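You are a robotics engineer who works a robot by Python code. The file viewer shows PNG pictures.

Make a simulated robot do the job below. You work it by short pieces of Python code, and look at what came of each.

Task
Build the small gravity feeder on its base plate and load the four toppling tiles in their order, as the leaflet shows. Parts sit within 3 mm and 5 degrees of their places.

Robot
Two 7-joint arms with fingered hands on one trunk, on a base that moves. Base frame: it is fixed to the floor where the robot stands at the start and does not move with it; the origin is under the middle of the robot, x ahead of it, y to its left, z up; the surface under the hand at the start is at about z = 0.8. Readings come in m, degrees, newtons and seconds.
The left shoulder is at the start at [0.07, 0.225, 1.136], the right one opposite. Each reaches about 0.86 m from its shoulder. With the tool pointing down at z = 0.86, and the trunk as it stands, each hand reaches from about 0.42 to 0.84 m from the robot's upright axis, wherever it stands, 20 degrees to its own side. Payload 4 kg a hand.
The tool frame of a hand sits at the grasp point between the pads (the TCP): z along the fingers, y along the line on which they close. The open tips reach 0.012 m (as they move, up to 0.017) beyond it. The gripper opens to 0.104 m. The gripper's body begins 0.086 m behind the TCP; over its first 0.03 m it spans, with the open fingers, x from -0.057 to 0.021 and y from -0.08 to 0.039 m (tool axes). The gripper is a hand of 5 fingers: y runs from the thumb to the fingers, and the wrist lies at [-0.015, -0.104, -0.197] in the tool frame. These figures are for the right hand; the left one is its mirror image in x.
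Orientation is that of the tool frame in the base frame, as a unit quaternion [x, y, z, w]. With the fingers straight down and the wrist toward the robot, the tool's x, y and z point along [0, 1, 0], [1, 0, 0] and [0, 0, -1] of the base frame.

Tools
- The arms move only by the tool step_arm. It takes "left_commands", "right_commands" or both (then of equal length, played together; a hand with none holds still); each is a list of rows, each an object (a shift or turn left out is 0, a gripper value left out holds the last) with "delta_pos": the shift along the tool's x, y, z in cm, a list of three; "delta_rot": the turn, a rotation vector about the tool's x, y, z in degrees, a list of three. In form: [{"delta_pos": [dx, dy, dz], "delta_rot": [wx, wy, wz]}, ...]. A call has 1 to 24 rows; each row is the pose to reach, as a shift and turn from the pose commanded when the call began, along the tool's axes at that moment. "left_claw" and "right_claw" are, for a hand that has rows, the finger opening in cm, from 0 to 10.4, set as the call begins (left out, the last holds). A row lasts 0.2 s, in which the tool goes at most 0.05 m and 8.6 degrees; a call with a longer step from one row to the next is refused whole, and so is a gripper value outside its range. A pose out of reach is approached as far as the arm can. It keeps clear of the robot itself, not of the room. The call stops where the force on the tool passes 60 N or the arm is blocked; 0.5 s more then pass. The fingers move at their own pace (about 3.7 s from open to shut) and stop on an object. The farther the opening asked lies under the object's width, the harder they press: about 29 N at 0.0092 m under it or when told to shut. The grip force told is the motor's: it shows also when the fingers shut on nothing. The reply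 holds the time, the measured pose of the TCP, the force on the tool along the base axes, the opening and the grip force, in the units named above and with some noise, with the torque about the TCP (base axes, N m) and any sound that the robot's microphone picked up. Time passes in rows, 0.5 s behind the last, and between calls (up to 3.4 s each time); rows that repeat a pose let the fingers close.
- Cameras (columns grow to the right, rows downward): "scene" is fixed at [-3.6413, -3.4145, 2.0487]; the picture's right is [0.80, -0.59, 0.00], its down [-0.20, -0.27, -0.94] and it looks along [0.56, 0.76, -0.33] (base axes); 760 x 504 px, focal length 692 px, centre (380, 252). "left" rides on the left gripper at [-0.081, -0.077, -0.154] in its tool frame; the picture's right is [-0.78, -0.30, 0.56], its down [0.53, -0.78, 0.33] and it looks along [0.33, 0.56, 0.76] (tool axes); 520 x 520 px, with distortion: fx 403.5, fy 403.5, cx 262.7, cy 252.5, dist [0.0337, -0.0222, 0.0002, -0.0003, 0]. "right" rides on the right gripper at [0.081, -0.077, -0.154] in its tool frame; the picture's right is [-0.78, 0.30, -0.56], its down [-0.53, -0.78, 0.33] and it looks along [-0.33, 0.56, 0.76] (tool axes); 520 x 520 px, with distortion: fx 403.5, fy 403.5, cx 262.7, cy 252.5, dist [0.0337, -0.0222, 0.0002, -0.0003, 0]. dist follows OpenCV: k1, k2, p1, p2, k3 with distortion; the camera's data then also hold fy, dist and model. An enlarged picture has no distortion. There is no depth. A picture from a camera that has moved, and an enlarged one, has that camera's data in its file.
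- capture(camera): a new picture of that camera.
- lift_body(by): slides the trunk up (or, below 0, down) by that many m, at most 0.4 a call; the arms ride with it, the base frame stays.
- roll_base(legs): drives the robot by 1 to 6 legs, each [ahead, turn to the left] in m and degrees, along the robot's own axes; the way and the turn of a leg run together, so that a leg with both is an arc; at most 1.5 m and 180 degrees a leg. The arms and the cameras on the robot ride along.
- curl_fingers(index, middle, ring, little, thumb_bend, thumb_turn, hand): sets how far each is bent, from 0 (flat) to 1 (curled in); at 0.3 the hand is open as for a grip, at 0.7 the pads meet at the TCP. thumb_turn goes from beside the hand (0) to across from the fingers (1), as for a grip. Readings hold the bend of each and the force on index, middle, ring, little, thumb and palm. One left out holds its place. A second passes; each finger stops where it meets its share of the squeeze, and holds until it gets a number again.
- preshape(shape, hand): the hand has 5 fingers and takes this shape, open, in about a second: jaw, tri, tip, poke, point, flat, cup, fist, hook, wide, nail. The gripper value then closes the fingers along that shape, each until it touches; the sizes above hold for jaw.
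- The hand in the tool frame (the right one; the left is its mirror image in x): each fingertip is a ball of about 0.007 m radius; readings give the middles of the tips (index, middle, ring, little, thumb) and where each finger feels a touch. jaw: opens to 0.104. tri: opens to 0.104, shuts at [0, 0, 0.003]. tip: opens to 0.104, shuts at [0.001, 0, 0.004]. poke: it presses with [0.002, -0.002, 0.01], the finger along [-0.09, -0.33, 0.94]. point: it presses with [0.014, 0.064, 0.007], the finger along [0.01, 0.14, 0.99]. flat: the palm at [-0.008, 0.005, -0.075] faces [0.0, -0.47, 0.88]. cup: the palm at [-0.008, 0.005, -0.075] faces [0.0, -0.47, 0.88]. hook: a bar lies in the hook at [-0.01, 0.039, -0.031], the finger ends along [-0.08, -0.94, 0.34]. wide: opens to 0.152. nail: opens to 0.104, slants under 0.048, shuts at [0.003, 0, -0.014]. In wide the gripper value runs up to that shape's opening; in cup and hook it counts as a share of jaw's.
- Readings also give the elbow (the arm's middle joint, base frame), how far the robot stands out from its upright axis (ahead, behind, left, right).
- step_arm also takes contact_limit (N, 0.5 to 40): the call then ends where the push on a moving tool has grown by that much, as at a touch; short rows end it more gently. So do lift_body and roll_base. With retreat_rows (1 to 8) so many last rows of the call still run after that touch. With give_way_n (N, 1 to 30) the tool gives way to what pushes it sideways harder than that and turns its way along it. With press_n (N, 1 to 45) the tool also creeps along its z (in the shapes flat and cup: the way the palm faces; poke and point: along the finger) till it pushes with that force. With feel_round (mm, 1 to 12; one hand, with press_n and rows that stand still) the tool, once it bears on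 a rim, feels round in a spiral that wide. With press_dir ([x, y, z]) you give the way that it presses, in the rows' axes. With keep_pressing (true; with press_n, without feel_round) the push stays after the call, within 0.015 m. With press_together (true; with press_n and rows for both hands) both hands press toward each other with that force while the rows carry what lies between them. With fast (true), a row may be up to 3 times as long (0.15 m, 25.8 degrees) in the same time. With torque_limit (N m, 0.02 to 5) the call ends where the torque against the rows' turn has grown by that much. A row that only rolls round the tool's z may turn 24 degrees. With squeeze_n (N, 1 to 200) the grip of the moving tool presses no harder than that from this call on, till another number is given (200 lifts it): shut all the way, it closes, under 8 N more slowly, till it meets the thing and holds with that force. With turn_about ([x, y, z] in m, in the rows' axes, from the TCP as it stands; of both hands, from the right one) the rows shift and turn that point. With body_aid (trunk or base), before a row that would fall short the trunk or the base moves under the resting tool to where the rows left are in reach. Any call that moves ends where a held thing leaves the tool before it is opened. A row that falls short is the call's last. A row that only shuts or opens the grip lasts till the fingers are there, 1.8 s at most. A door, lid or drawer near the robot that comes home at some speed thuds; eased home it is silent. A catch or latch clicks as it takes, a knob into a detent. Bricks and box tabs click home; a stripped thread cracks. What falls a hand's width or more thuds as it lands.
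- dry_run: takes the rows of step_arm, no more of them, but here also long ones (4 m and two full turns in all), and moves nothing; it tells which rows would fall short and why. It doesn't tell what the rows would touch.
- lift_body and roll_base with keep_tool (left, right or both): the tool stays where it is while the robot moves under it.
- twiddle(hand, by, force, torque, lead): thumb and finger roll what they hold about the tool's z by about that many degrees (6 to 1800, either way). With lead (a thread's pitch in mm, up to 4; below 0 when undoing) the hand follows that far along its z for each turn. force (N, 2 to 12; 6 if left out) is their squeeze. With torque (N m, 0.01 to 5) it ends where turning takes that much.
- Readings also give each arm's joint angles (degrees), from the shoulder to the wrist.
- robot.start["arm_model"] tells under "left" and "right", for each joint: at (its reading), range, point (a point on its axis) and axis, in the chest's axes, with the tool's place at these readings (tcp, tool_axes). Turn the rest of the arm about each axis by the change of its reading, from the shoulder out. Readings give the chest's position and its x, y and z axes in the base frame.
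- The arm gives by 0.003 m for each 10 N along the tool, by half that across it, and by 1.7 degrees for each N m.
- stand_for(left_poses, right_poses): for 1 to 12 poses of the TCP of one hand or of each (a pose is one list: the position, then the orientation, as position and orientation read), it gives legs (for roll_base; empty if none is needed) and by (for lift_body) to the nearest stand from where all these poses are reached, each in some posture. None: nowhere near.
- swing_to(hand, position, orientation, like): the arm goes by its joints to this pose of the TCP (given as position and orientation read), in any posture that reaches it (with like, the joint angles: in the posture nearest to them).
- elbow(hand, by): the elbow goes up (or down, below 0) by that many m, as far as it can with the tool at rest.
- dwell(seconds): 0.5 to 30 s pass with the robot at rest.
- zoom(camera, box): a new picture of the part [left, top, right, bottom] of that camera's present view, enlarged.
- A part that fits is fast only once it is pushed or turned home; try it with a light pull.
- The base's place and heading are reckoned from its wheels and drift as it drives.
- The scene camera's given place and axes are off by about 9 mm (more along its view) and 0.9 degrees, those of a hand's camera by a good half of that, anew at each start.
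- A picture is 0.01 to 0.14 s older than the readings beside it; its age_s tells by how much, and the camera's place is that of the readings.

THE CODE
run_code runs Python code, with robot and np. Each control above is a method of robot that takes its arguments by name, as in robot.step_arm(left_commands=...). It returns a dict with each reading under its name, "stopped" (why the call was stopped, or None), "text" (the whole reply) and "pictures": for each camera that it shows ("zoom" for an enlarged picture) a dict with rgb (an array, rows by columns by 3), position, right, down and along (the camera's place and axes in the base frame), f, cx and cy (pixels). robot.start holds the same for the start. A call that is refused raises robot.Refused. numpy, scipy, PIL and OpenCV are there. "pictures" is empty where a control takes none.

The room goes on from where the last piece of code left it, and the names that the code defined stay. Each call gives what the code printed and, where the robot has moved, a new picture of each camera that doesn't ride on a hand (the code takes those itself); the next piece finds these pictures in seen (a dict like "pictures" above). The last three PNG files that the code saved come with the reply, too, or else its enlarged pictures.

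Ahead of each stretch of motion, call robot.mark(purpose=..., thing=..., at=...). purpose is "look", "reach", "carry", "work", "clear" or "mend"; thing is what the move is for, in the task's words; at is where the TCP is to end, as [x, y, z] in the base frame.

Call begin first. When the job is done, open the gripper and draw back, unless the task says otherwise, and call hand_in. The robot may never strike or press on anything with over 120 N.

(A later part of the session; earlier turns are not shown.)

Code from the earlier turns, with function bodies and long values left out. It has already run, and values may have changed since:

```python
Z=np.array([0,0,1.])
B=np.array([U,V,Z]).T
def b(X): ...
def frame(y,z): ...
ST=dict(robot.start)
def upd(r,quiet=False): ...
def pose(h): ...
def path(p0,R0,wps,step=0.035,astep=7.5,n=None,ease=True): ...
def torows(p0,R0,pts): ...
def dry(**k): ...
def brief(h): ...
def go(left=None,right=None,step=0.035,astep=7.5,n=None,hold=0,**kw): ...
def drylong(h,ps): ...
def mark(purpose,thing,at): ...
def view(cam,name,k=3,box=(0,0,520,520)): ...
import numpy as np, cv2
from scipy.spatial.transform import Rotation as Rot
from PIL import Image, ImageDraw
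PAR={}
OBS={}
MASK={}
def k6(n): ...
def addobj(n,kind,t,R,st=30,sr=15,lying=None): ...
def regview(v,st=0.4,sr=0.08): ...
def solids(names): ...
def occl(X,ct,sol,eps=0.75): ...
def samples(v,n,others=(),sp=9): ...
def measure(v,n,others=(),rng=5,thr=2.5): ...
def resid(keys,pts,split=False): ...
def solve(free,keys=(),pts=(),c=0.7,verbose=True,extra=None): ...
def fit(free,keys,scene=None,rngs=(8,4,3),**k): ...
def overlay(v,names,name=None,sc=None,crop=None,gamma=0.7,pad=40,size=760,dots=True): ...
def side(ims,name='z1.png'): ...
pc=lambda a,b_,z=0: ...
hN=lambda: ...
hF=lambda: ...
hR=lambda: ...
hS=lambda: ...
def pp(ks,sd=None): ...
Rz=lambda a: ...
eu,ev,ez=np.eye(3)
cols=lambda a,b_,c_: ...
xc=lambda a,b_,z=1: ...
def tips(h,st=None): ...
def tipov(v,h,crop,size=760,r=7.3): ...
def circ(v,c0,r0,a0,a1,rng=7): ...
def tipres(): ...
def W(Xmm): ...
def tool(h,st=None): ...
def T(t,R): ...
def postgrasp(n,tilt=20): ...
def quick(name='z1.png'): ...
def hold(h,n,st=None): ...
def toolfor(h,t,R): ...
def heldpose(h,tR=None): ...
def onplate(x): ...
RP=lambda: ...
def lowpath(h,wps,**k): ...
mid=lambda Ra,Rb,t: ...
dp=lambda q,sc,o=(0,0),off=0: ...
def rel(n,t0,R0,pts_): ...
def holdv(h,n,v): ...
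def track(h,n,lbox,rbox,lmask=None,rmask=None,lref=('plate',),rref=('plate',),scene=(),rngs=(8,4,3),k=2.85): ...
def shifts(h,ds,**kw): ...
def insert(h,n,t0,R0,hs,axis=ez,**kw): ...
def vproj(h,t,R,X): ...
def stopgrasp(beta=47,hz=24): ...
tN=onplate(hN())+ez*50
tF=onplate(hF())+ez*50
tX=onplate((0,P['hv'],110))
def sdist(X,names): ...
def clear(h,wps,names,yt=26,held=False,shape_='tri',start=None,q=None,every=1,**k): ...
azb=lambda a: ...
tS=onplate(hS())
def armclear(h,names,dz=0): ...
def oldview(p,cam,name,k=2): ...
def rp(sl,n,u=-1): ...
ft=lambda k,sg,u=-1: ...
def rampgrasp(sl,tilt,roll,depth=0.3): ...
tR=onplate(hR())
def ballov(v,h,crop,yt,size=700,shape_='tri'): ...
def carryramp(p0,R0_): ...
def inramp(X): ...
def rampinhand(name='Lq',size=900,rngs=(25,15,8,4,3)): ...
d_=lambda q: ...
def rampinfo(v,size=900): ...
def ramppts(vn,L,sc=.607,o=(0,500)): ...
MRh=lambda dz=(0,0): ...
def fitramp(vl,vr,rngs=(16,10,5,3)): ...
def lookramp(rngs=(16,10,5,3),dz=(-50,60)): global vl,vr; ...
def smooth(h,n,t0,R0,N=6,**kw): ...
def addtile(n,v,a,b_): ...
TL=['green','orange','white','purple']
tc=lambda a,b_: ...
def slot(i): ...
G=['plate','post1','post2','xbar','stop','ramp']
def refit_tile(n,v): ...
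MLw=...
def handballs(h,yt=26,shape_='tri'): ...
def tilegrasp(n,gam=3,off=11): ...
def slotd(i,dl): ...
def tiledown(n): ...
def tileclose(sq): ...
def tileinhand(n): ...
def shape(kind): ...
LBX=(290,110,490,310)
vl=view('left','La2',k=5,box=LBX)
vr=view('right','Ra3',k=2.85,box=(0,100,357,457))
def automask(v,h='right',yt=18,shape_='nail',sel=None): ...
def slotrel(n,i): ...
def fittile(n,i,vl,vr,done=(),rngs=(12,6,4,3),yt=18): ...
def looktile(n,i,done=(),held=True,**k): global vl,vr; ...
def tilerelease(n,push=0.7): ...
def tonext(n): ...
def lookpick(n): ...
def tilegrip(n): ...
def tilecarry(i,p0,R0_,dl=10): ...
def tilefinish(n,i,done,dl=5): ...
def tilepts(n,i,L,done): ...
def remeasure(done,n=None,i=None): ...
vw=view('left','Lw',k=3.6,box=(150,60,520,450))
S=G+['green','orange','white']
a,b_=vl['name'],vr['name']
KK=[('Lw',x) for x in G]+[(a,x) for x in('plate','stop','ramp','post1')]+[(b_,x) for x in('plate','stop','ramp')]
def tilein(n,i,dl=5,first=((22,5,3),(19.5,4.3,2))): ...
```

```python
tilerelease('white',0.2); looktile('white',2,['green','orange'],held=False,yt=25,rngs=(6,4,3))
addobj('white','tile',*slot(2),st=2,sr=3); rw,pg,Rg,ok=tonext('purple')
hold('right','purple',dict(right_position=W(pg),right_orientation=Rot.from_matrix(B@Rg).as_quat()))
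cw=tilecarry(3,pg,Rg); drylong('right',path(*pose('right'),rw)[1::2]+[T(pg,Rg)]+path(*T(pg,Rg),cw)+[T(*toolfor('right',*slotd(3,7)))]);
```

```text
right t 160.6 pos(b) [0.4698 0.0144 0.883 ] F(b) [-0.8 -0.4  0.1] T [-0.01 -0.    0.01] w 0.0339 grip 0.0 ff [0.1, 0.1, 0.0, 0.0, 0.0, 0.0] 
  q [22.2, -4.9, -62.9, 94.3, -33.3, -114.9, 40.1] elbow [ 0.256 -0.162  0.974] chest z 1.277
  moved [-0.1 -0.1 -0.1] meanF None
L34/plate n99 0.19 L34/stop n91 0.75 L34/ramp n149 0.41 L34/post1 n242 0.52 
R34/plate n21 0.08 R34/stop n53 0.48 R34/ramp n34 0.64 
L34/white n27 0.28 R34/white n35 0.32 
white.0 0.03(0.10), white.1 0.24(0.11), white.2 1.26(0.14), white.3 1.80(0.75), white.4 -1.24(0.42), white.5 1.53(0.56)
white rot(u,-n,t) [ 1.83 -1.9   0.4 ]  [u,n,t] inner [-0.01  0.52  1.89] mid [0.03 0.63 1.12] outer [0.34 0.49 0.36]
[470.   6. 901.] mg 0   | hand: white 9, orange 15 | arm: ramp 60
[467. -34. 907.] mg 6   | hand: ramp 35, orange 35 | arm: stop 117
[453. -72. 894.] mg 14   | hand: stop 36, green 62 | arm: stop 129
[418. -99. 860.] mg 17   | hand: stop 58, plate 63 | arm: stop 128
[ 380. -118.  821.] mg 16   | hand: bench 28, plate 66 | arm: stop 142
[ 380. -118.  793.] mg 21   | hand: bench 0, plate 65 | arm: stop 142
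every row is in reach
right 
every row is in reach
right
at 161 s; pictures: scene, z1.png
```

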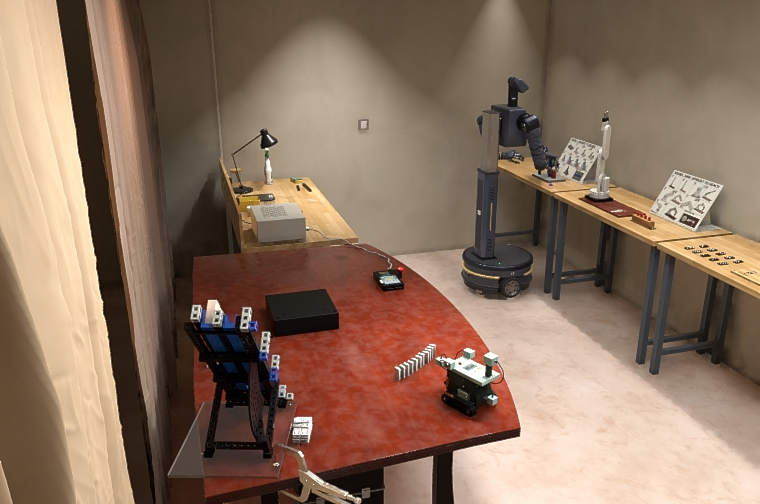

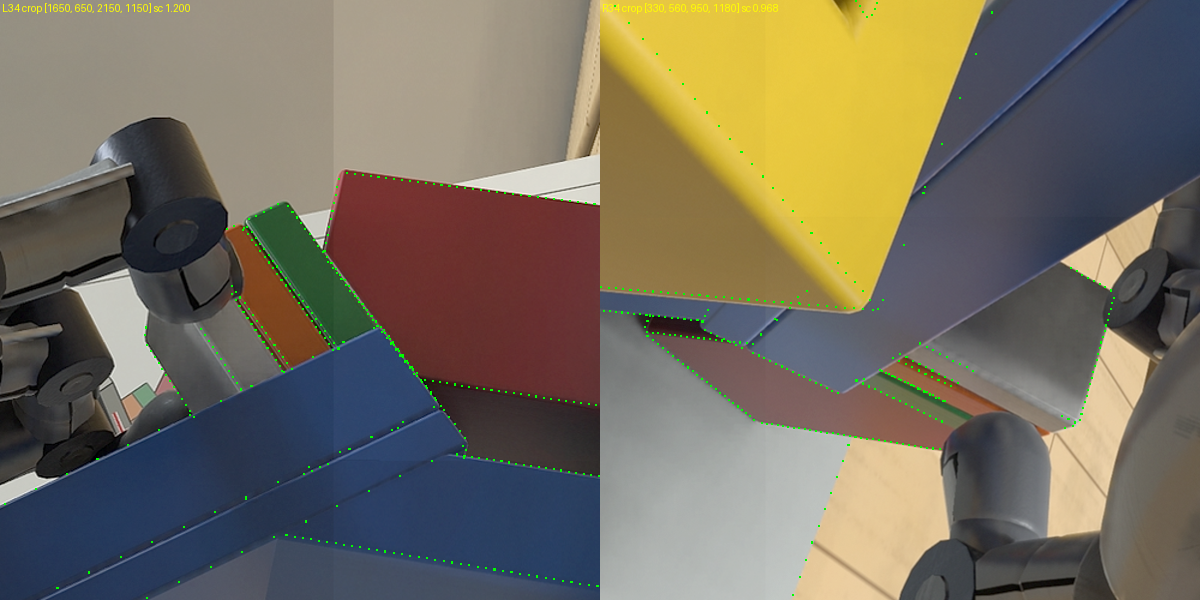

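```python
mark('reach','purple tile',W(pg)); r=go(right=rw); lookpick('purple'); a=np.array(Image.open('z1.png'))
good=not r['stopped'] and np.hypot(PAR['purple.0'],PAR['purple.1'])<5 and len(OBS[('Rppurple','purple')][0])>60
vr=view('right','Rs3',k=2.85,box=(0,0,357,357)); regview(vr,st=.8,sr=.2)
vl=view('left','Ls3',k=5,box=LBX); regview(vl,st=.8,sr=.2)
S=G+['green','orange','white']
fit(k6('Ls3'),[('Ls3',x) for x in('plate','post1')],scene=S,rngs=(12,6,3)); fit(k6('Rs3'),[('Rs3',x) for x in('plate','stop','ramp')],scene=S,rngs=(14,8,4,3))
side([overlay(vl,S,crop=(1690,760,2050,1120),size=760),overlay(vr,S,crop=(0,0,700,700),size=760)],'z2.png')
if good:
    ok=tilegrip('purple'); print(ok); side([a,np.array(Image.open('z1.png'))])
    cw=tilecarry(3,*tool('right')); cw[-2]=(cw[-2][0]+Z*0.003,cw[-2][1]); q=clear('right',cw,S,yt=18,shape_='nail',held=True,step=.03); r=dry(right=cw,step=.03)
```

```text
right t 162.9 pos(b) [ 0.3801 -0.1194  0.8207] F(b) [ 0.2 -0.7  0.2] T [ 0.02 -0.   -0.02] w 0.0339 grip 0.0 ff [0.0, 0.1, 0.0, 0.0, 0.0, 0.1] 
  q [-16.3, 20.2, -38.1, 127.7, -27.4, -84.4, 65.5] elbow [ 0.053 -0.318  0.97 ] chest z 1.2768
  err mm [-0.1 -1.7 -0.6] deg [-0.2   0.27  0.41]
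right joints allow a turn about the tool's z of: [50.0, -330.0]
Rppurple/purple n96 0.39 
purple.0 3.14, purple.1 0.03, purple.2 -0.00, purple.3 -0.00, purple.4 0.00, purple.5 -0.20
Ls3/plate n100 0.21 Ls3/post1 n244 0.54 
Rs3/plate n54 0.12 Rs3/stop n40 0.25 
STOPPED: stopped in row 11 (right hand): the force on the tool changed by as much as was asked; the commanded pose now lies on the row's line, as far along as the tool got
right t 165.7 pos(b) [ 0.3825 -0.1183  0.7934] F(b) [0.9 0.  1.6] T [-0.02 -0.04 -0.01] w 0.034 grip 0.0 ff [0.8, 0.0, 0.0, 0.0, 0.0, 0.0] 
  q [-16.7, 19.5, -37.9, 122.5, -28.7, -79.8, 68.4] elbow [ 0.053 -0.316  0.968] chest z 1.2768
[-0.7228 -0.6137  0.0815] [0.0022, 0.0236, -0.0142] [0.0004, -0.0252, -0.0156] [[0.0056, 0.0206, -0.006], None, None, None, None]
tips in tile [[23.1, -11.7, 3.9], [-25.7, -13.5, 5.0]]
right t 167.4 pos(b) [ 0.3827 -0.118   0.7932] F(b) [-0.1 -0.1  3.8] T [-0.02 -0.02  0.03] w 0.02 grip 14.2 ff [15.1, 0.0, 0.1, 0.0, 14.0, 0.1] 
  q [-16.7, 19.5, -37.9, 122.4, -28.7, -79.7, 68.4] elbow [ 0.053 -0.314  0.968] chest z 1.2768
[0.0031, 0.017, -0.0139] [0.0031, -0.0184, -0.0152] [[-0.0002, 0.0117, -0.0096], None, None, None, [0.0008, -0.0134, -0.0101]]
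[[ 399.1756 -122.4352  807.323 ]
 [ 366.4905 -108.8254  808.4667]]
Rq/purple n93 0.37 
tips in tile [[16.3, -10.7, 3.4], [-19.1, -11.5, 4.6]]
True
[ 383. -118.  808.] mg 19   | hand: bench 14, plate 63 | arm: stop 140 | part: bench 14
[ 385. -116.  830.] mg 16   | hand: bench 37, plate 65 | arm: stop 137 | part: bench 35
[ 401. -106.  849.] mg 16   | hand: bench 55, stop 60 | arm: stop 129 | part: plate 39
[423. -90. 865.] mg 18   | hand: stop 55, plate 62 | arm: stop 131 | part: stop 38
[445. -72. 879.] mg 15   | hand: stop 39, green 61 | arm: stop 127 | part: stop 20
[460. -56. 892.] mg 13   | hand: stop 27, green 46 | arm: stop 119 | part: stop 16
[465. -42. 906.] mg 10   | hand: stop 38, orange 42 | arm: stop 127 | part: orange 13
[467. -26. 916.] mg 9   | hand: white 36, orange 37 | arm: ramp 123 | part: white 7
[468.  -6. 915.] mg 9   | hand: white 23, orange 27 | arm: ramp 101 | part: white 11
[468.   6. 905.] mg 11   | hand: white 12, orange 18 | arm: ramp 86 | part: ramp 6
[10] every row is in reach
right fingertips at the last pose, as now bent (base frame): [[0.462, -0.151, 0.915], [0.446, -0.135, 0.956], [0.439, -0.144, 0.97], [0.436, -0.152, 0.981], [0.429, -0.138, 0.916]]
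at 167 s; pictures: scene, z2.png, z1.png
```

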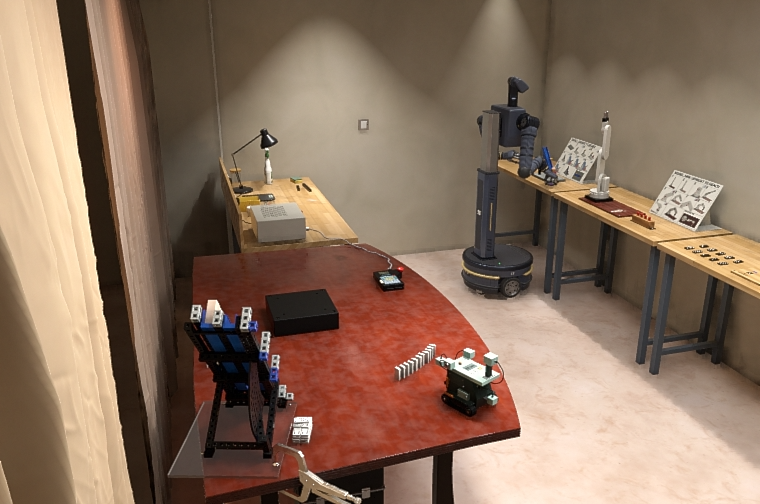

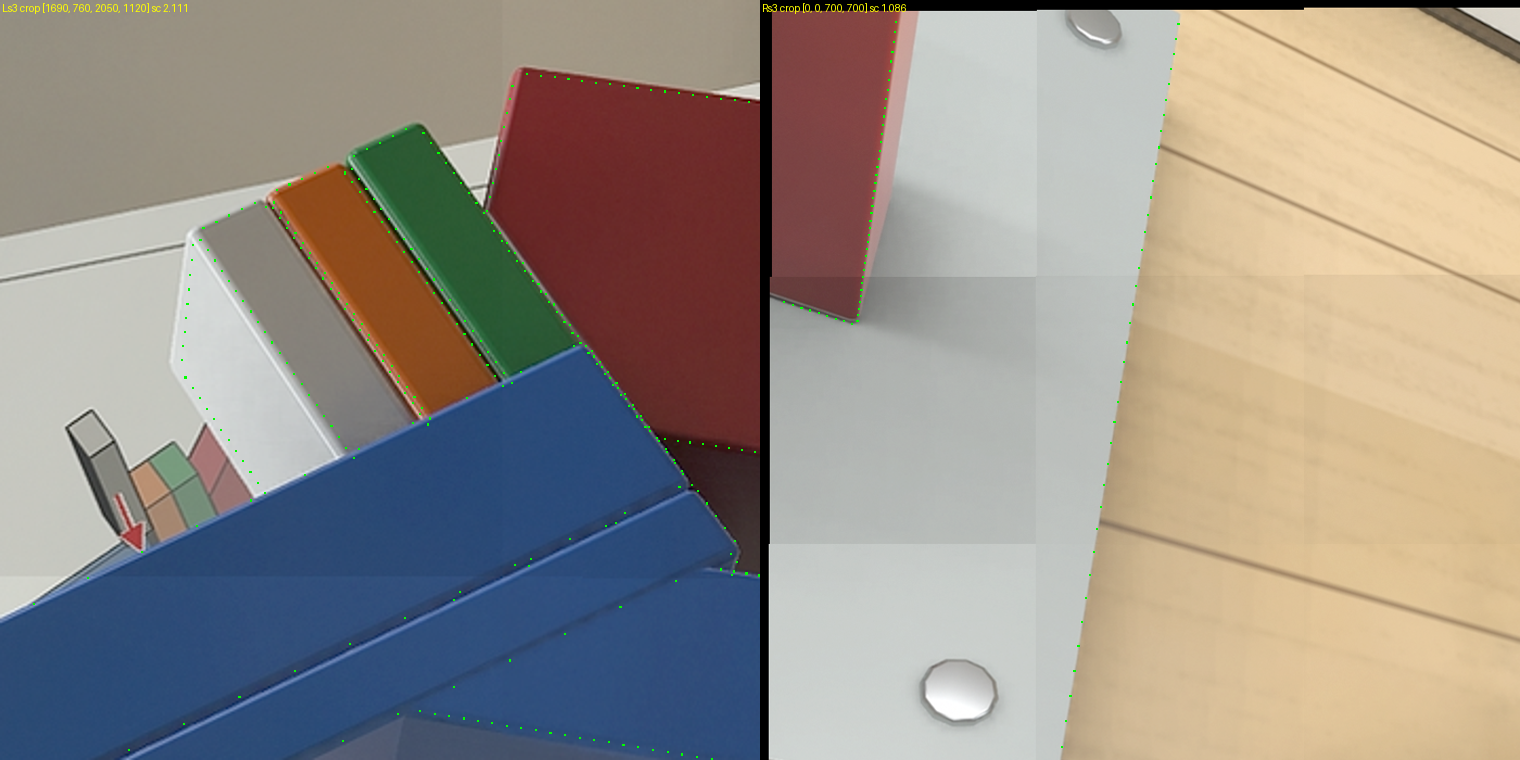

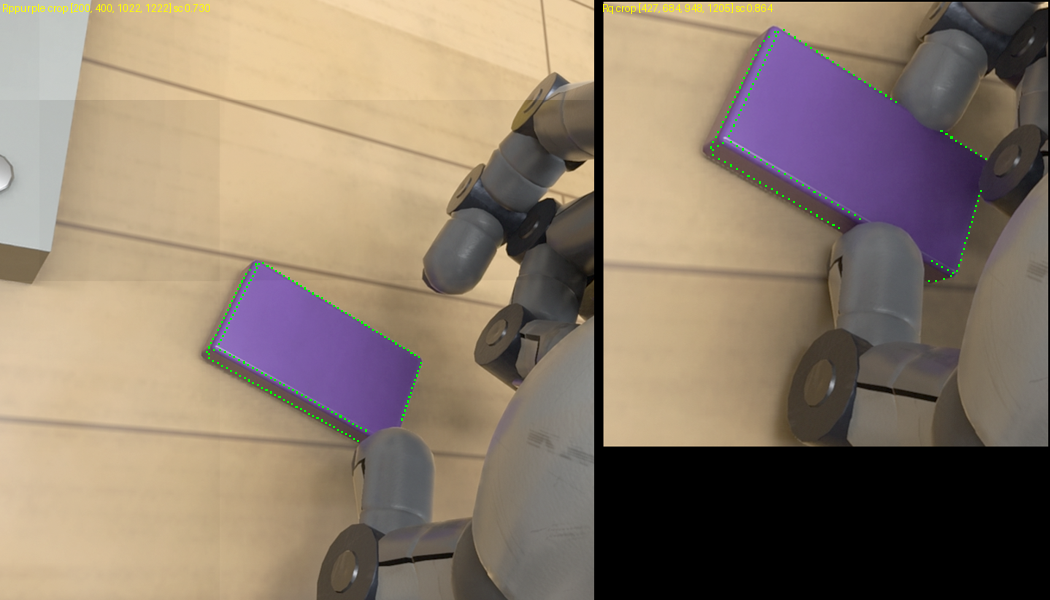

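```python
cw[1]=(cw[1][0]+W([0,-14,6]),cw[1][1]); cw[-1]=(cw[-1][0]-W(slot(3)[1][:,1]*1.5),cw[-1][1])
r=dry(right=cw,step=.03)
if r['text'].startswith('every'):
    mark('carry','purple tile',W(toolfor('right',*slot(3))[0]))
    r=go(right=cw,step=.03); print(r.get('right_touch'))
    if not r['stopped']:
        addobj('purple','tile',*heldpose('right')); slotrel('purple',3)
        looktile('purple',3,['green','orange','white'],rngs=(18,12,8,5,4,3))
        side([overlay(vl,G+TL,crop=(1630,860,1870,1100),size=700,gamma=.7),overlay(vr,G+TL,crop=(470,690,890,1110),size=700,gamma=.7)])
```

```text
[9] every row is in reach
right fingertips at the last pose, as now bent (base frame): [[0.462, -0.152, 0.916], [0.445, -0.136, 0.957], [0.439, -0.146, 0.971], [0.436, -0.153, 0.982], [0.428, -0.139, 0.917]]
right t 169.7 pos(b) [0.4684 0.0079 0.9051] F(b) [0.7 0.1 0.3] T [ 0.    0.   -0.03] w 0.0185 grip 14.2 ff [12.8, 0.0, 0.0, 0.1, 12.6, 0.1] 
  q [21.3, -1.8, -60.1, 104.1, -30.2, -114.4, 37.5] elbow [ 0.253 -0.183  0.971] chest z 1.275
  err mm [ 0.4  2.7 -1.4] deg [-0.23 -0.16  0.06]
right joints allow a turn about the tool's z of: [10.0, -210.0]
[[0.0003, 0.0108, -0.0101], None, None, None, [0.0013, -0.0125, -0.0103]]
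purple rot(u,-n,t) [ 9.78 -0.17 -0.04]  [u,n,t] inner [ 0.32 21.2  13.94] mid [ 0.3  21.53  9.81] outer [ 0.3  20.51  5.79]
L35/plate n102 0.24 L35/stop n91 0.83 L35/ramp n150 0.38 L35/post1 n241 0.51 
R35/plate n32 0.11 R35/stop n55 0.42 R35/ramp n93 0.51 
L35/purple n46 0.30 R35/purple n101 0.79 
purple.0 -0.51(0.06), purple.1 -1.63(0.07), purple.2 0.53(0.06), purple.3 -0.06(0.31), purple.4 -0.98(0.28), purple.5 0.21(0.26)
purple rot(u,-n,t) [ 9.74 -1.1  -0.44]  [u,n,t] inner [ 0.05 22.8  13.27] mid [-0.17 23.13  9.15] outer [-0.23 22.11  5.15]
at 170 s; pictures: scene, z1.png
```

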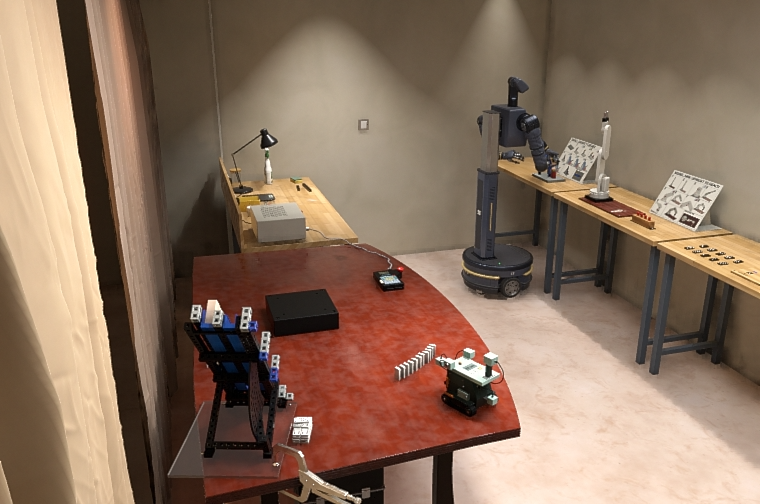

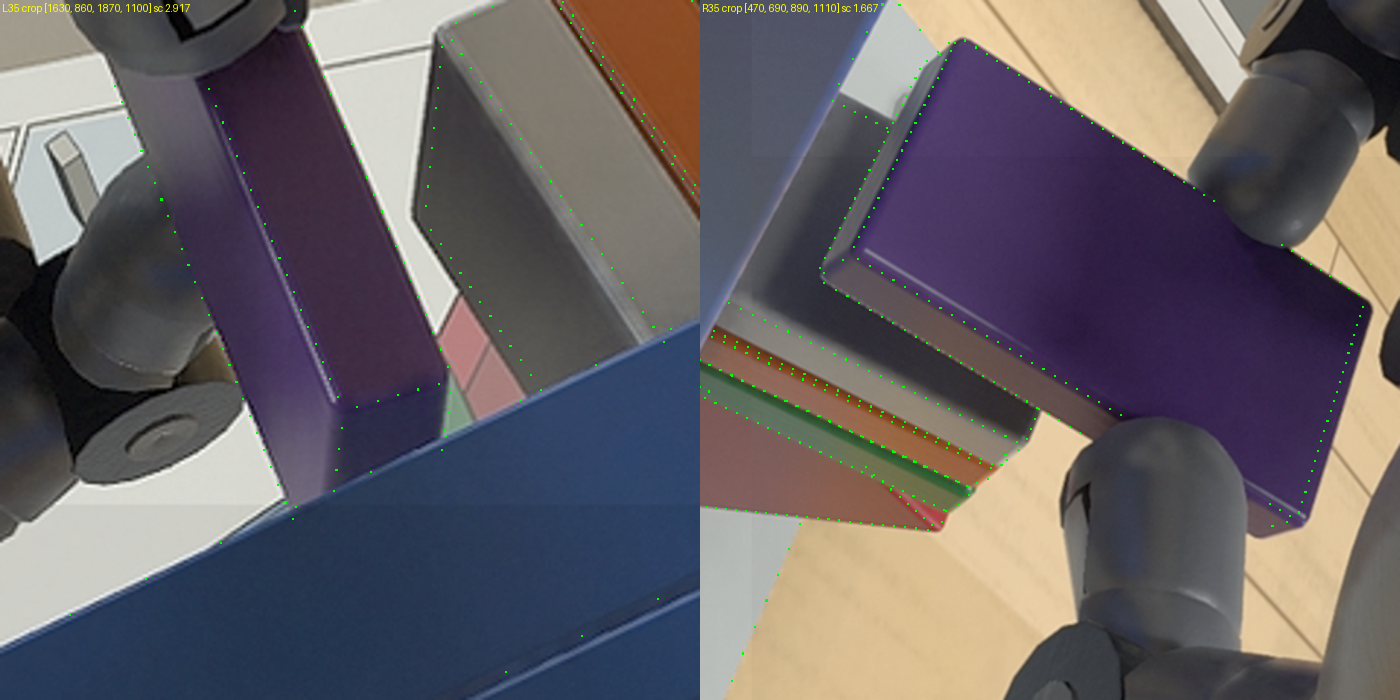

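```python
_slotd=slotd
def slotd(i,dl):
    t,R=_slotd(i,dl); return t+slot(i)[1][:,2]*0.9,R
done=tilefinish('purple',3,['green','orange','white'],dl=6); print(done)
```

```text
{'plate': 72, 'post1': 46, 'post2': 60, 'xbar': 34, 'stop': 26, 'ramp': 7, 'bench': 91, 'leaflet': 125, 'white arm': 554}
every row is in reach
right 
STOPPED: stopped in row 7 (right hand): the force on the tool changed by as much as was asked; the commanded pose now lies on the row's line, as far along as the tool got
right t 171.6 pos(b) [0.4697 0.0109 0.8981] F(b) [ 1.1  0.3 -0.3] T [ 0.02  0.03 -0.02] w 0.0183 grip 14.0 ff [12.8, 0.0, 0.0, 0.1, 12.7, 0.0] 
  q [22.2, -3.7, -60.6, 99.9, -30.8, -115.4, 36.7] elbow [ 0.258 -0.174  0.978] chest z 1.2749
short by [  0.9 -10.2  10.5]
L36/plate n100 0.27 L36/stop n91 0.29 L36/ramp n149 0.58 L36/post1 n241 0.52 
R36/plate n32 0.07 R36/stop n56 0.22 R36/ramp n100 0.49 
L36/purple n40 0.38 R36/purple n84 0.57 
purple.0 -1.64(0.06), purple.1 -1.40(0.10), purple.2 1.81(0.05), purple.3 -0.02(0.29), purple.4 4.31(0.28), purple.5 2.59(0.26)
purple rot(u,-n,t) [6.48 2.2  4.66]  [u,n,t] inner [-2.4  17.67  8.46] mid [-0.34 17.88  5.69] outer [ 1.39 17.21  2.97]
None
at 172 s; pictures: scene, z1.png
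```

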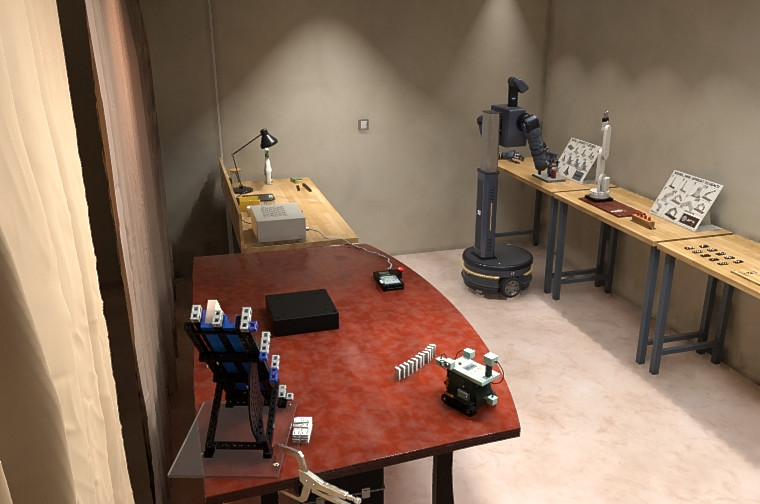

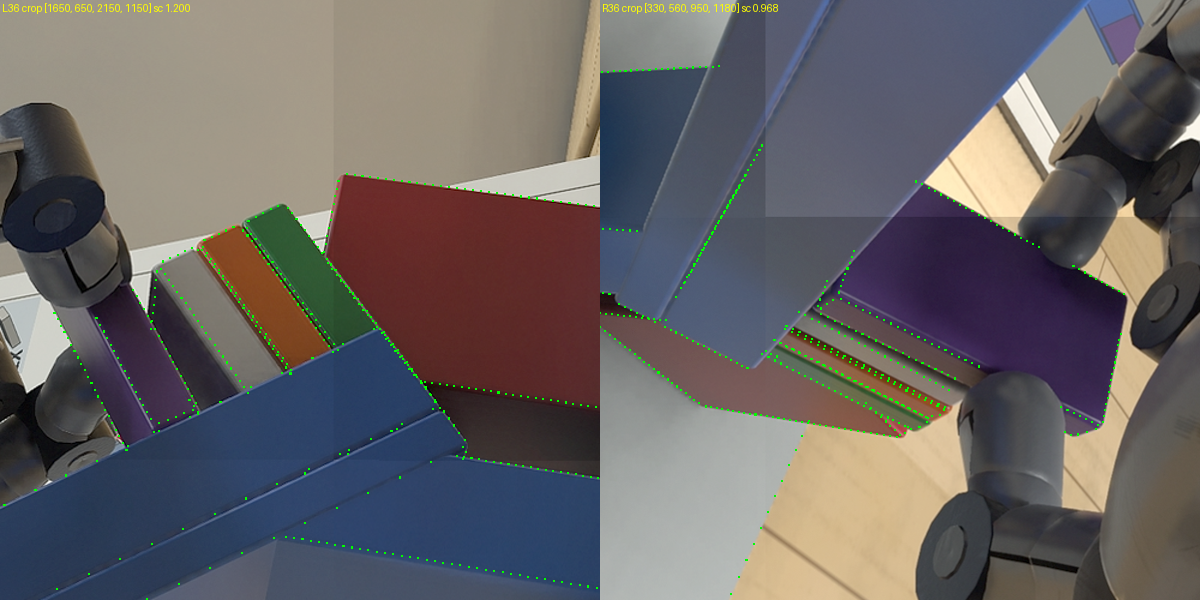

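```python
import inspect
print(pose('right'))
```

```text
(array([ 0.4451, -0.1504,  0.8981]), array([[ 0.2939,  0.935 , -0.1986],
       [ 0.8115, -0.3538, -0.4651],
       [-0.5051, -0.0245, -0.8627]]))
at 172 s; pictures: none, as the robot has not moved
```

```python
hold('right','purple')
looktile('purple',3,['green','orange','white'])
print(ST.get('right_joints'), [k for k in ST.keys()])
```

```text
L37/plate n100 0.26 L37/stop n91 0.30 L37/ramp n148 0.58 L37/post1 n241 0.52 
R37/plate n33 0.06 R37/stop n56 0.22 R37/ramp n100 0.49 
L37/purple n40 0.36 R37/purple n86 0.56 
purple.0 0.00(0.06), purple.1 -0.03(0.10), purple.2 0.01(0.05), purple.3 0.09(0.30), purple.4 0.01(0.28), purple.5 0.05(0.26)
purple rot(u,-n,t) [6.57 2.17 4.71]  [u,n,t] inner [-2.42 17.7   8.48] mid [-0.33 17.91  5.68] outer [ 1.41 17.22  2.93]
None ['stopped', 'text', 't', 'left_position', 'left_orientation', 'left_force', 'left_wrist_torque', 'left_width', 'left_grip_force', 'left_shape', 'left_bend', 'left_finger forces', 'left_fingertips', 'left_joint angles', 'left_elbow', 'right_position', 'right_orientation', 'right_force', 'right_wrist_torque', 'right_width', 'right_grip_force', 'right_shape', 'right_bend', 'right_finger forces', 'right_fingertips', 'right_joint angles', 'right_elbow', 'trunk travel left (down, up)', 'robot x, y, heading', 'stands out', 'chest position', 'chest axes', 'pictures', 'arm_model', "left joints allow a turn about the tool's z of", "right joints allow a turn about the tool's z of", 'left_mean force', 'left_touch', 'right_mean force', 'stopped in row 13 (left hand)', 'right_touch', 'stopped in row 14 (left hand)', 'stopped in row 8 (right hand)', 'stopped in row 6 (right hand)', 'stopped in row 11 (right hand)', 'stopped in row 5 (right hand)', 'stopped in row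 7 (right hand)']
at 172 s; pictures: z1.png
```

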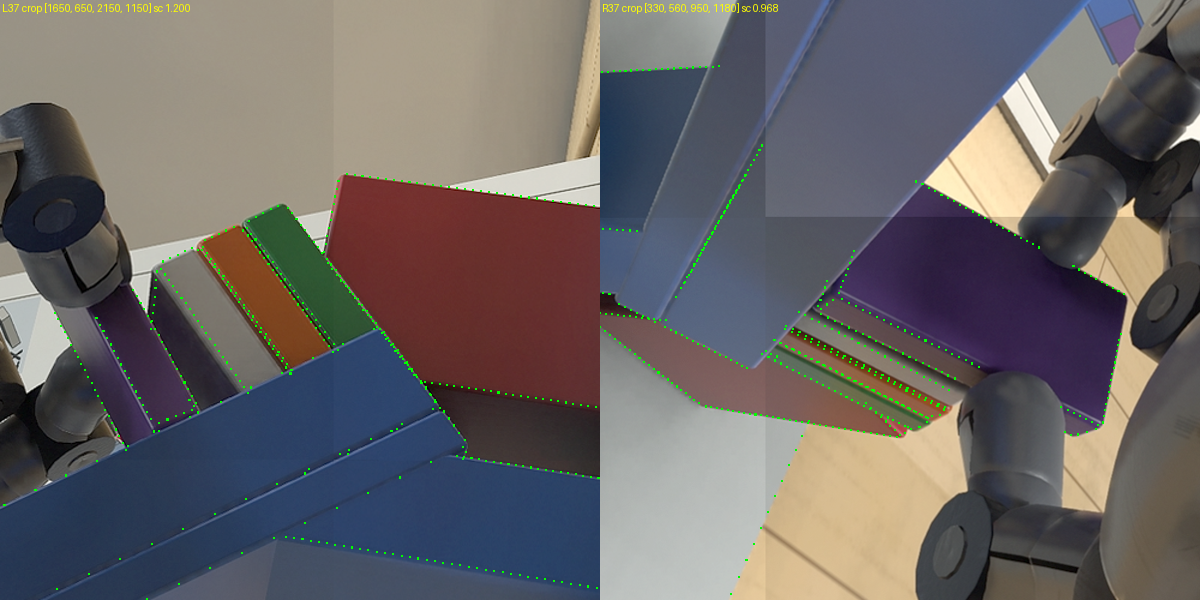

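```python
hold('right','purple'); Rs=slot(3)[1]; pts_=[]
for nn,tt,d in [(19,4.5,2),(19.6,4.4,2)]:
    t,R=slotd(3,6+d); pts_.append(T(*toolfor('right',t-Rs[:,1]*nn+Rs[:,2]*tt+Rs[:,0]*0.2,R)))
r=drylong('right',pts_); print(r['text'][:300])
print([ (1000*b(p[0])).round(1) for p in pts_], tool('right')[0].round(1))
print(ST['right_joint angles'])
if r['text'].startswith('every'):
    tf,Rf=toolfor('right',*slotd(3,6))
    mark('mend','purple tile',W(tf))
    r=upd(robot.step_arm(right_commands=torows(*pose('right'),pts_),contact_limit=2.5)); brief('right')
    looktile('purple',3,['green','orange','white'])
    print(ST['right_joint angles'])
```

```text
every row is in reach
right 
every row is in reach
right fingertips at the last pose, as now bent (base frame): [[0.463, -0.149, 0.913], [0.448, -0.128, 0.956], [0.442, -0.137, 0.971], [0.437, -0.144, 0.982], [0.431, -0.135, 0.914]]
[array([469.9,  11.5, 901.4]), array([469.9,  10.9, 901.7])] [469.7  10.9 898.1]
[22.2, -3.7, -60.6, 99.9, -30.8, -115.4, 36.7]
right t 172.3 pos(b) [0.4692 0.0113 0.9027] F(b) [-0.6  0.3  0.2] T [-0.01  0.02  0.01] w 0.0182 grip 13.8 ff [13.5, 0.0, 0.0, 0.0, 13.4, 0.1] 
  q [21.4, -3.5, -62.2, 100.6, -34.7, -115.2, 40.6] elbow [ 0.25  -0.172  0.974] chest z 1.275
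L38/plate n100 0.28 L38/stop n91 0.29 L38/ramp n150 0.53 L38/post1 n243 0.52 
R38/plate n26 0.05 R38/stop n56 0.30 R38/ramp n103 0.50 
L38/purple n39 0.41 R38/purple n87 0.66 
purple.0 0.14(0.06), purple.1 0.16(0.10), purple.2 -1.33(0.05), purple.3 -0.12(0.29), purple.4 -1.07(0.30), purple.5 -0.28(0.28)
purple rot(u,-n,t) [ 7.55 -0.91 -0.85]  [u,n,t] inner [ 0.01 19.44 11.81] mid [-0.39 19.75  8.62] outer [-0.66 19.02  5.5 ]
[21.4, -3.5, -62.2, 100.6, -34.7, -115.2, 40.6]
at 172 s; pictures: scene, z1.png
```

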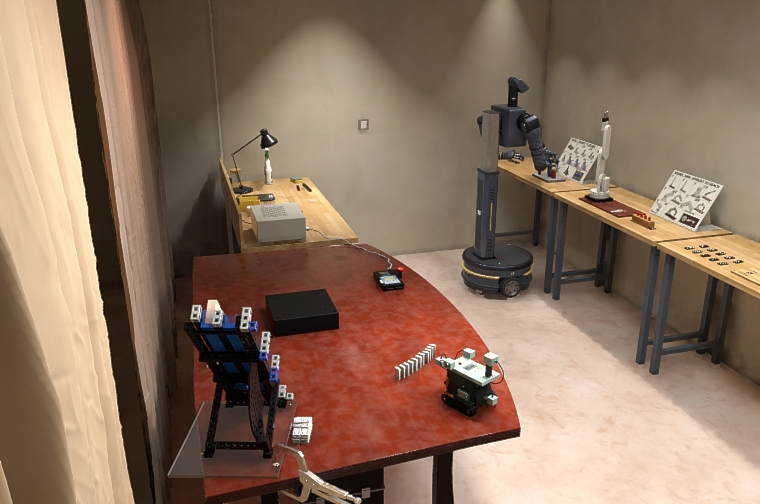

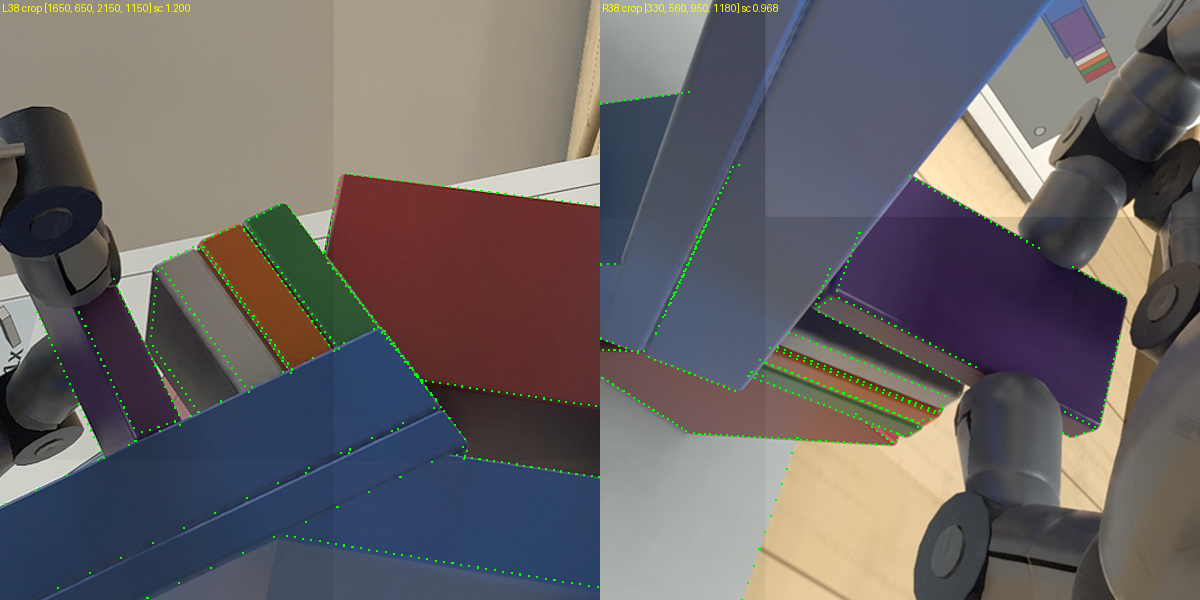

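```python
hold('right','purple'); tf,Rf=toolfor('right',*slotd(3,6))
mark('carry','purple tile',W(tf))
ok=tilein('purple',3,6,first=((19,4.2,2),))
if ok: looktile('purple',3,['green','orange','white'])
print(ST['stopped'])
```

```text
{'plate': 70, 'post1': 44, 'post2': 60, 'xbar': 31, 'stop': 27, 'ramp': 7, 'bench': 90, 'leaflet': 126, 'white arm': 555}
every row is in reach
right 
right t 174.4 pos(b) [0.4695 0.0229 0.8869] F(b) [-0.2 -0.5  1.3] T [ 0.02 -0.    0.02] w 0.0182 grip 13.5 ff [13.8, 0.0, 0.1, 0.0, 13.8, 0.0] 
  q [23.3, -4.5, -64.5, 95.4, -31.9, -115.0, 43.4] elbow [ 0.261 -0.165  0.978] chest z 1.2754
short by [-0.5  0.6 -0.3]
L39/plate n101 0.28 L39/stop n91 0.25 L39/ramp n148 0.49 L39/post1 n242 0.55 
R39/plate n15 0.07 R39/stop n43 0.20 R39/ramp n42 1.10 
L39/purple n16 0.23 R39/purple n35 0.14 
purple.0 0.90(0.10), purple.1 -0.42(0.13), purple.2 0.22(0.18), purple.3 0.00(0.99), purple.4 -0.33(0.53), purple.5 1.01(0.69)
purple rot(u,-n,t) [ 6.01 -1.05  0.76]  [u,n,t] inner [0.09 0.51 6.29] mid [0.36 0.79 3.75] outer [0.77 0.24 1.27]
None
at 174 s; pictures: scene, z1.png
```

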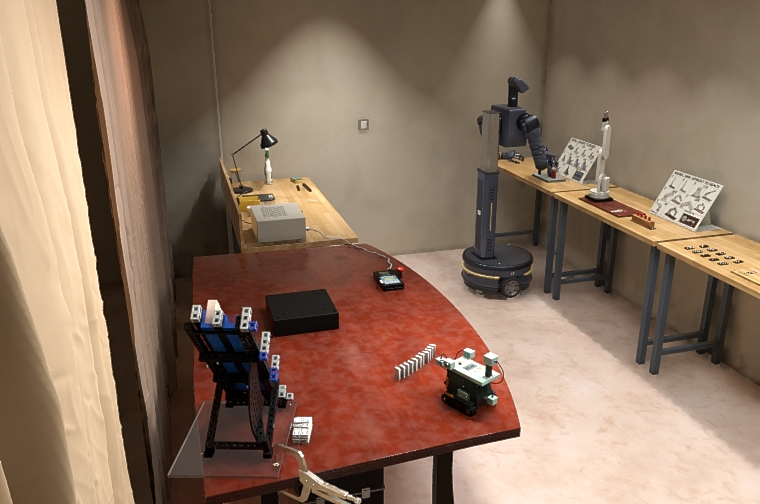

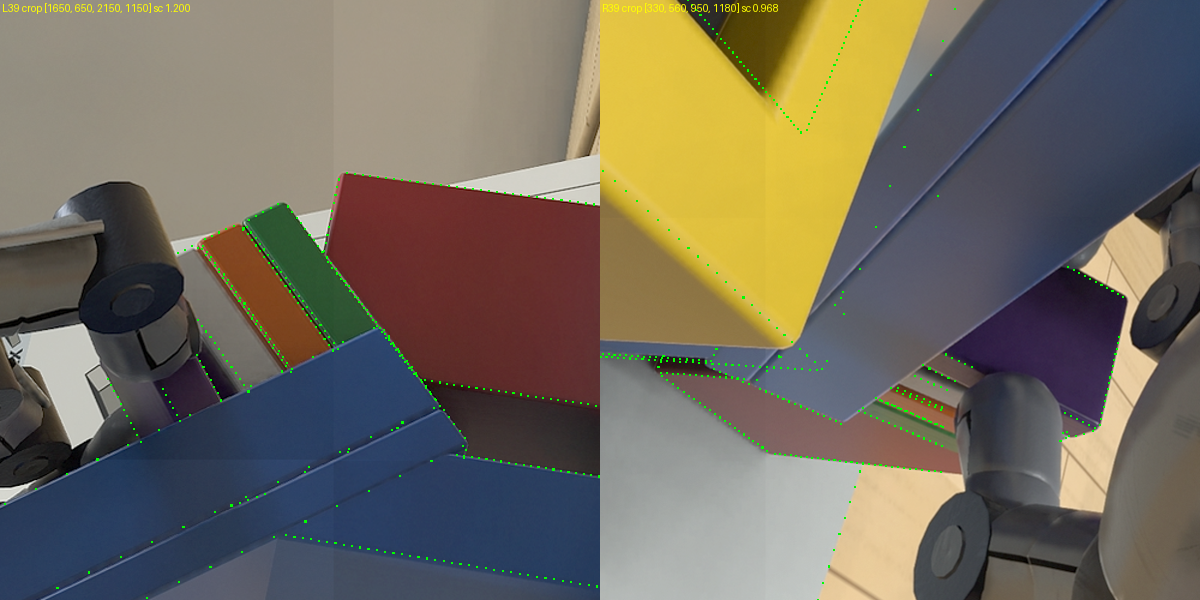

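```python
tilerelease('purple',0.2); looktile('purple',3,['green','orange','white'],held=False,yt=25,rngs=(6,4,3))
```

```text
right t 176.2 pos(b) [0.4692 0.0228 0.8865] F(b) [-0.   0.3 -0.1] T [-0.01 -0.01 -0.02] w 0.0344 grip 0.1 ff [0.0, 0.0, 0.0, 0.1, 0.1, 0.1] 
  q [23.3, -4.5, -64.5, 95.5, -31.9, -115.0, 43.4] elbow [ 0.261 -0.164  0.978] chest z 1.2754
  moved [-0.2 -0.2 -0.4] meanF None
L40/plate n99 0.31 L40/stop n91 0.25 L40/ramp n148 0.46 L40/post1 n242 0.52 
R40/plate n15 0.06 R40/stop n46 0.27 R40/ramp n45 0.91 
L40/purple n20 0.21 R40/purple n34 0.40 
purple.0 0.46(0.11), purple.1 0.23(0.12), purple.2 1.08(0.14), purple.3 0.65(0.82), purple.4 -2.12(0.44), purple.5 3.50(0.61)
purple rot(u,-n,t) [ 0.71 -3.87  1.31]  [u,n,t] inner [0.17 0.46 1.27] mid [0.46 0.51 0.98] outer [1.29 0.45 0.71]
at 176 s; pictures: scene, z1.png
```

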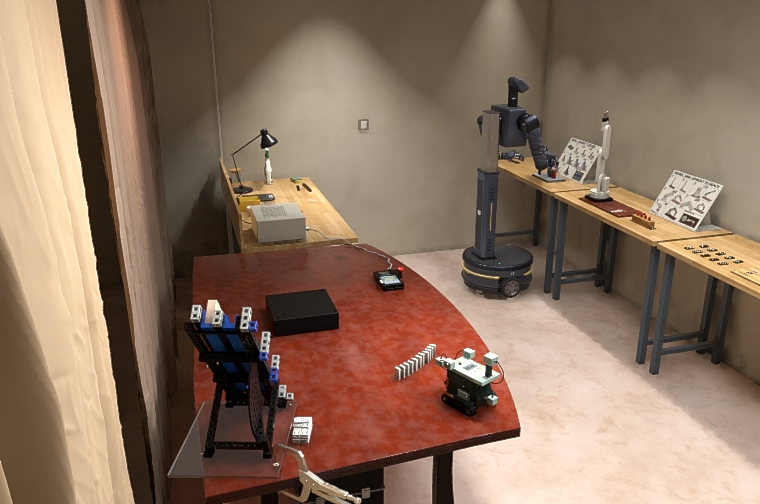

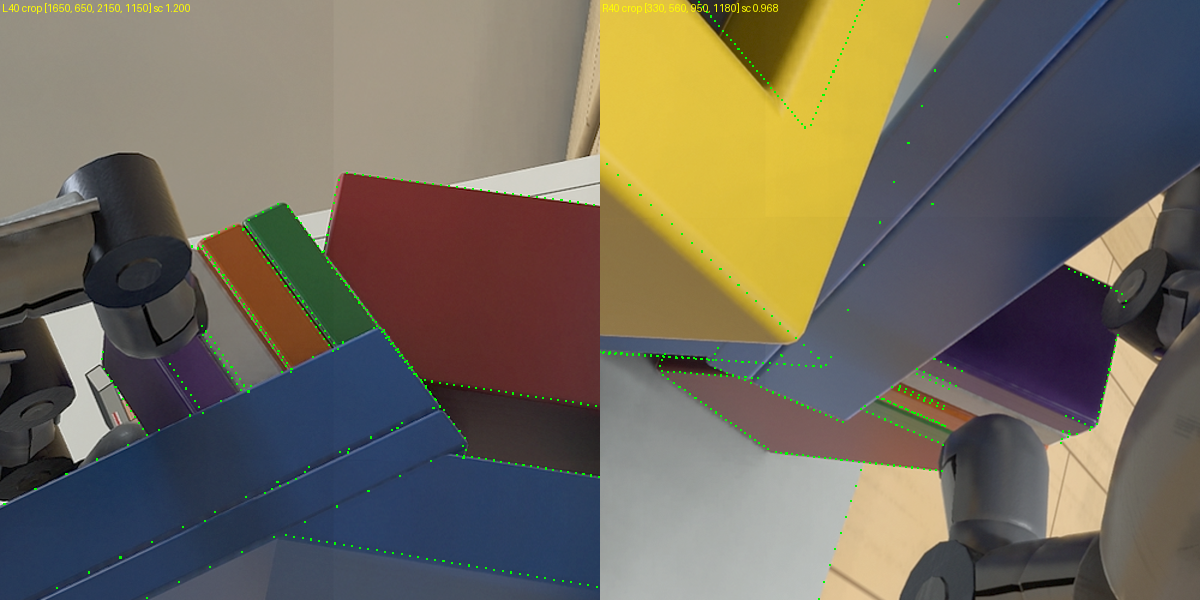

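```python
addobj('purple','tile',*slot(3),st=1,sr=1.5)
p0,R0_=tool('right'); print(p0,R0_, ST['robot x, y, heading'])
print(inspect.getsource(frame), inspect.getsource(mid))
a_=np.radians(22); Rf=frame(np.array([np.cos(a_),np.sin(a_),0]),-ez)
pf=np.array([400,-75,965.])
wps=[T(p0+[0,-18,28],R0_),T(p0+[-12,-50,58],mid(R0_,Rf,.3)),T(pf,Rf)]
clear('right',wps,G+TL,yt=26,shape_='nail',step=0.015)
r=dry(right=wps); print(r['text'] if isinstance(r,dict) else r)
```

```text
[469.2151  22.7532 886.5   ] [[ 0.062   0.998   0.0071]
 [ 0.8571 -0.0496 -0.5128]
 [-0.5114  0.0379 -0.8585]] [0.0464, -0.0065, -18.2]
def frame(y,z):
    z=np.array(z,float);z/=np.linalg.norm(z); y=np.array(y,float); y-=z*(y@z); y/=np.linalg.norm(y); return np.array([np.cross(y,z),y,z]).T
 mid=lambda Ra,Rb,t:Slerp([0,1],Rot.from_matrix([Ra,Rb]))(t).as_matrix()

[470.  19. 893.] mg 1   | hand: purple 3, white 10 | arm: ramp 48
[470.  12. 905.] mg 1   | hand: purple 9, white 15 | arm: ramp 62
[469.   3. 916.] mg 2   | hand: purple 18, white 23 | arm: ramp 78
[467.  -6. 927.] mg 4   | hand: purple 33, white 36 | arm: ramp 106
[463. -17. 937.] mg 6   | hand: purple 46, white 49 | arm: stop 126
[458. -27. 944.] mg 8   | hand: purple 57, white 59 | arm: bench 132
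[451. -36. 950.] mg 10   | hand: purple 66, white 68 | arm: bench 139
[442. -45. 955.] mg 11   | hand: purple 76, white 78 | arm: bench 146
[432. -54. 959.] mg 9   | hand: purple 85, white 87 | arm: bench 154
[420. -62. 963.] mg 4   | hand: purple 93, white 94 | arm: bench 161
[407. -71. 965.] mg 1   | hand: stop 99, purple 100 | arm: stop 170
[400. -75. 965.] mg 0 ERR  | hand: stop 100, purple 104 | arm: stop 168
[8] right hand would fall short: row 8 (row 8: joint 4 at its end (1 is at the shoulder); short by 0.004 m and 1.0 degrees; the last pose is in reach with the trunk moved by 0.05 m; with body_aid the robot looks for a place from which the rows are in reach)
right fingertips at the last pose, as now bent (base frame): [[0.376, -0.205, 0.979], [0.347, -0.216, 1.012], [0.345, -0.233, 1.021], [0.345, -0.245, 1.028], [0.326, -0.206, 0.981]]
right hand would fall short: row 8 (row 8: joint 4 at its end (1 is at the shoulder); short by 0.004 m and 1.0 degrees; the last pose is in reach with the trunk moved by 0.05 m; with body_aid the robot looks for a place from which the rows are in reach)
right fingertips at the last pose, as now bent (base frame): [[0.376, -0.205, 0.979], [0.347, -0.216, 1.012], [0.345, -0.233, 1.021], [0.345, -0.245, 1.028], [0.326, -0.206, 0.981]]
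at 176 s; pictures: scene
```

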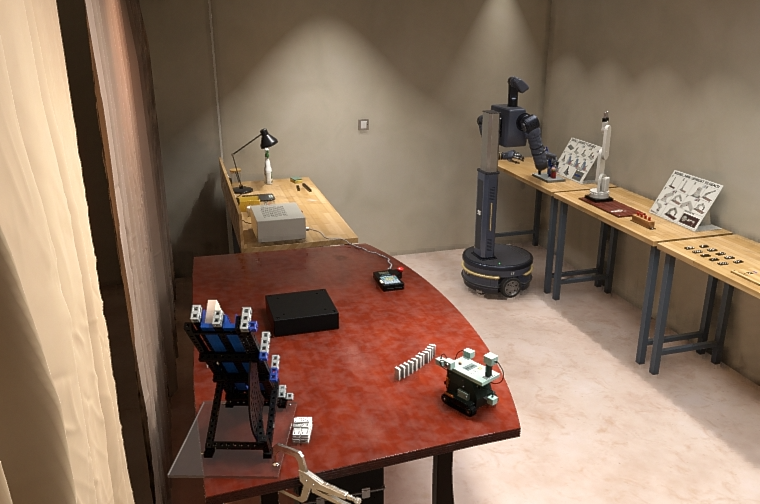

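```python
a_=np.radians(35); Rf=frame(np.array([np.cos(a_),np.sin(a_),0]),np.array([0,0.08,-1.]))
pf=np.array([432,-88,950.])
wps=[T(p0+[0,-18,28],R0_),T(p0+[-8,-55,54],mid(R0_,Rf,.3)),T(pf,Rf)]
clear('right',wps,G+TL,yt=26,shape_='nail',step=0.02)
r=dry(right=wps,step=0.025)
if r['text'].startswith('every'):
    mark('clear','feeder with its tiles',W(pf)); go(right=wps,step=0.025)
    pr=robot.capture(camera='right')['pictures']['right']; pl=robot.capture(camera='left')['pictures']['left']
    from PIL import Image
    Image.fromarray(np.hstack([pl['rgb'],pr['rgb']])).save('fin0.png')
```

```text
[470.  18. 896.] mg 0   | hand: purple 5, white 12 | arm: ramp 51
[469.   7. 912.] mg 1   | hand: purple 14, white 19 | arm: ramp 70
[468.  -7. 925.] mg 3   | hand: purple 32, white 35 | arm: ramp 108
[464. -24. 937.] mg 7   | hand: purple 49, white 52 | arm: bench 122
[459. -38. 942.] mg 10   | hand: purple 61, white 62 | arm: bench 127
[454. -51. 945.] mg 13   | hand: purple 71, white 72 | arm: bench 134
[449. -63. 947.] mg 10   | hand: purple 79, white 80 | arm: bench 140
[442. -74. 949.] mg 7   | hand: stop 83, purple 87 | arm: bench 148
[436. -84. 950.] mg 6   | hand: stop 84, purple 95 | arm: bench 158
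[432. -88. 950.] mg 6   | hand: stop 84, purple 98 | arm: stop 162
[10] every row is in reach
right fingertips at the last pose, as now bent (base frame): [[0.4, -0.224, 0.965], [0.374, -0.243, 0.996], [0.375, -0.261, 1.004], [0.377, -0.273, 1.01], [0.352, -0.236, 0.964]]
right t 178.5 pos(b) [ 0.4325 -0.0875  0.9495] F(b) [-0.6  0.6  0.2] T [ 0.01 -0.01 -0.04] w 0.0347 grip 0.1 ff [0.0, 0.0, 0.0, 0.0, 0.0, 0.1] 
  q [3.2, 28.2, -23.4, 137.5, 28.9, -84.4, 11.7] elbow [ 0.164 -0.359  0.982] chest z 1.275
  err mm [ 0.5  0.5 -0.5] deg [ 0.06  0.22 -0.02]
right joints allow a turn about the tool's z of: [70.0, -230.0]
at 179 s; pictures: scene, fin0.png
```

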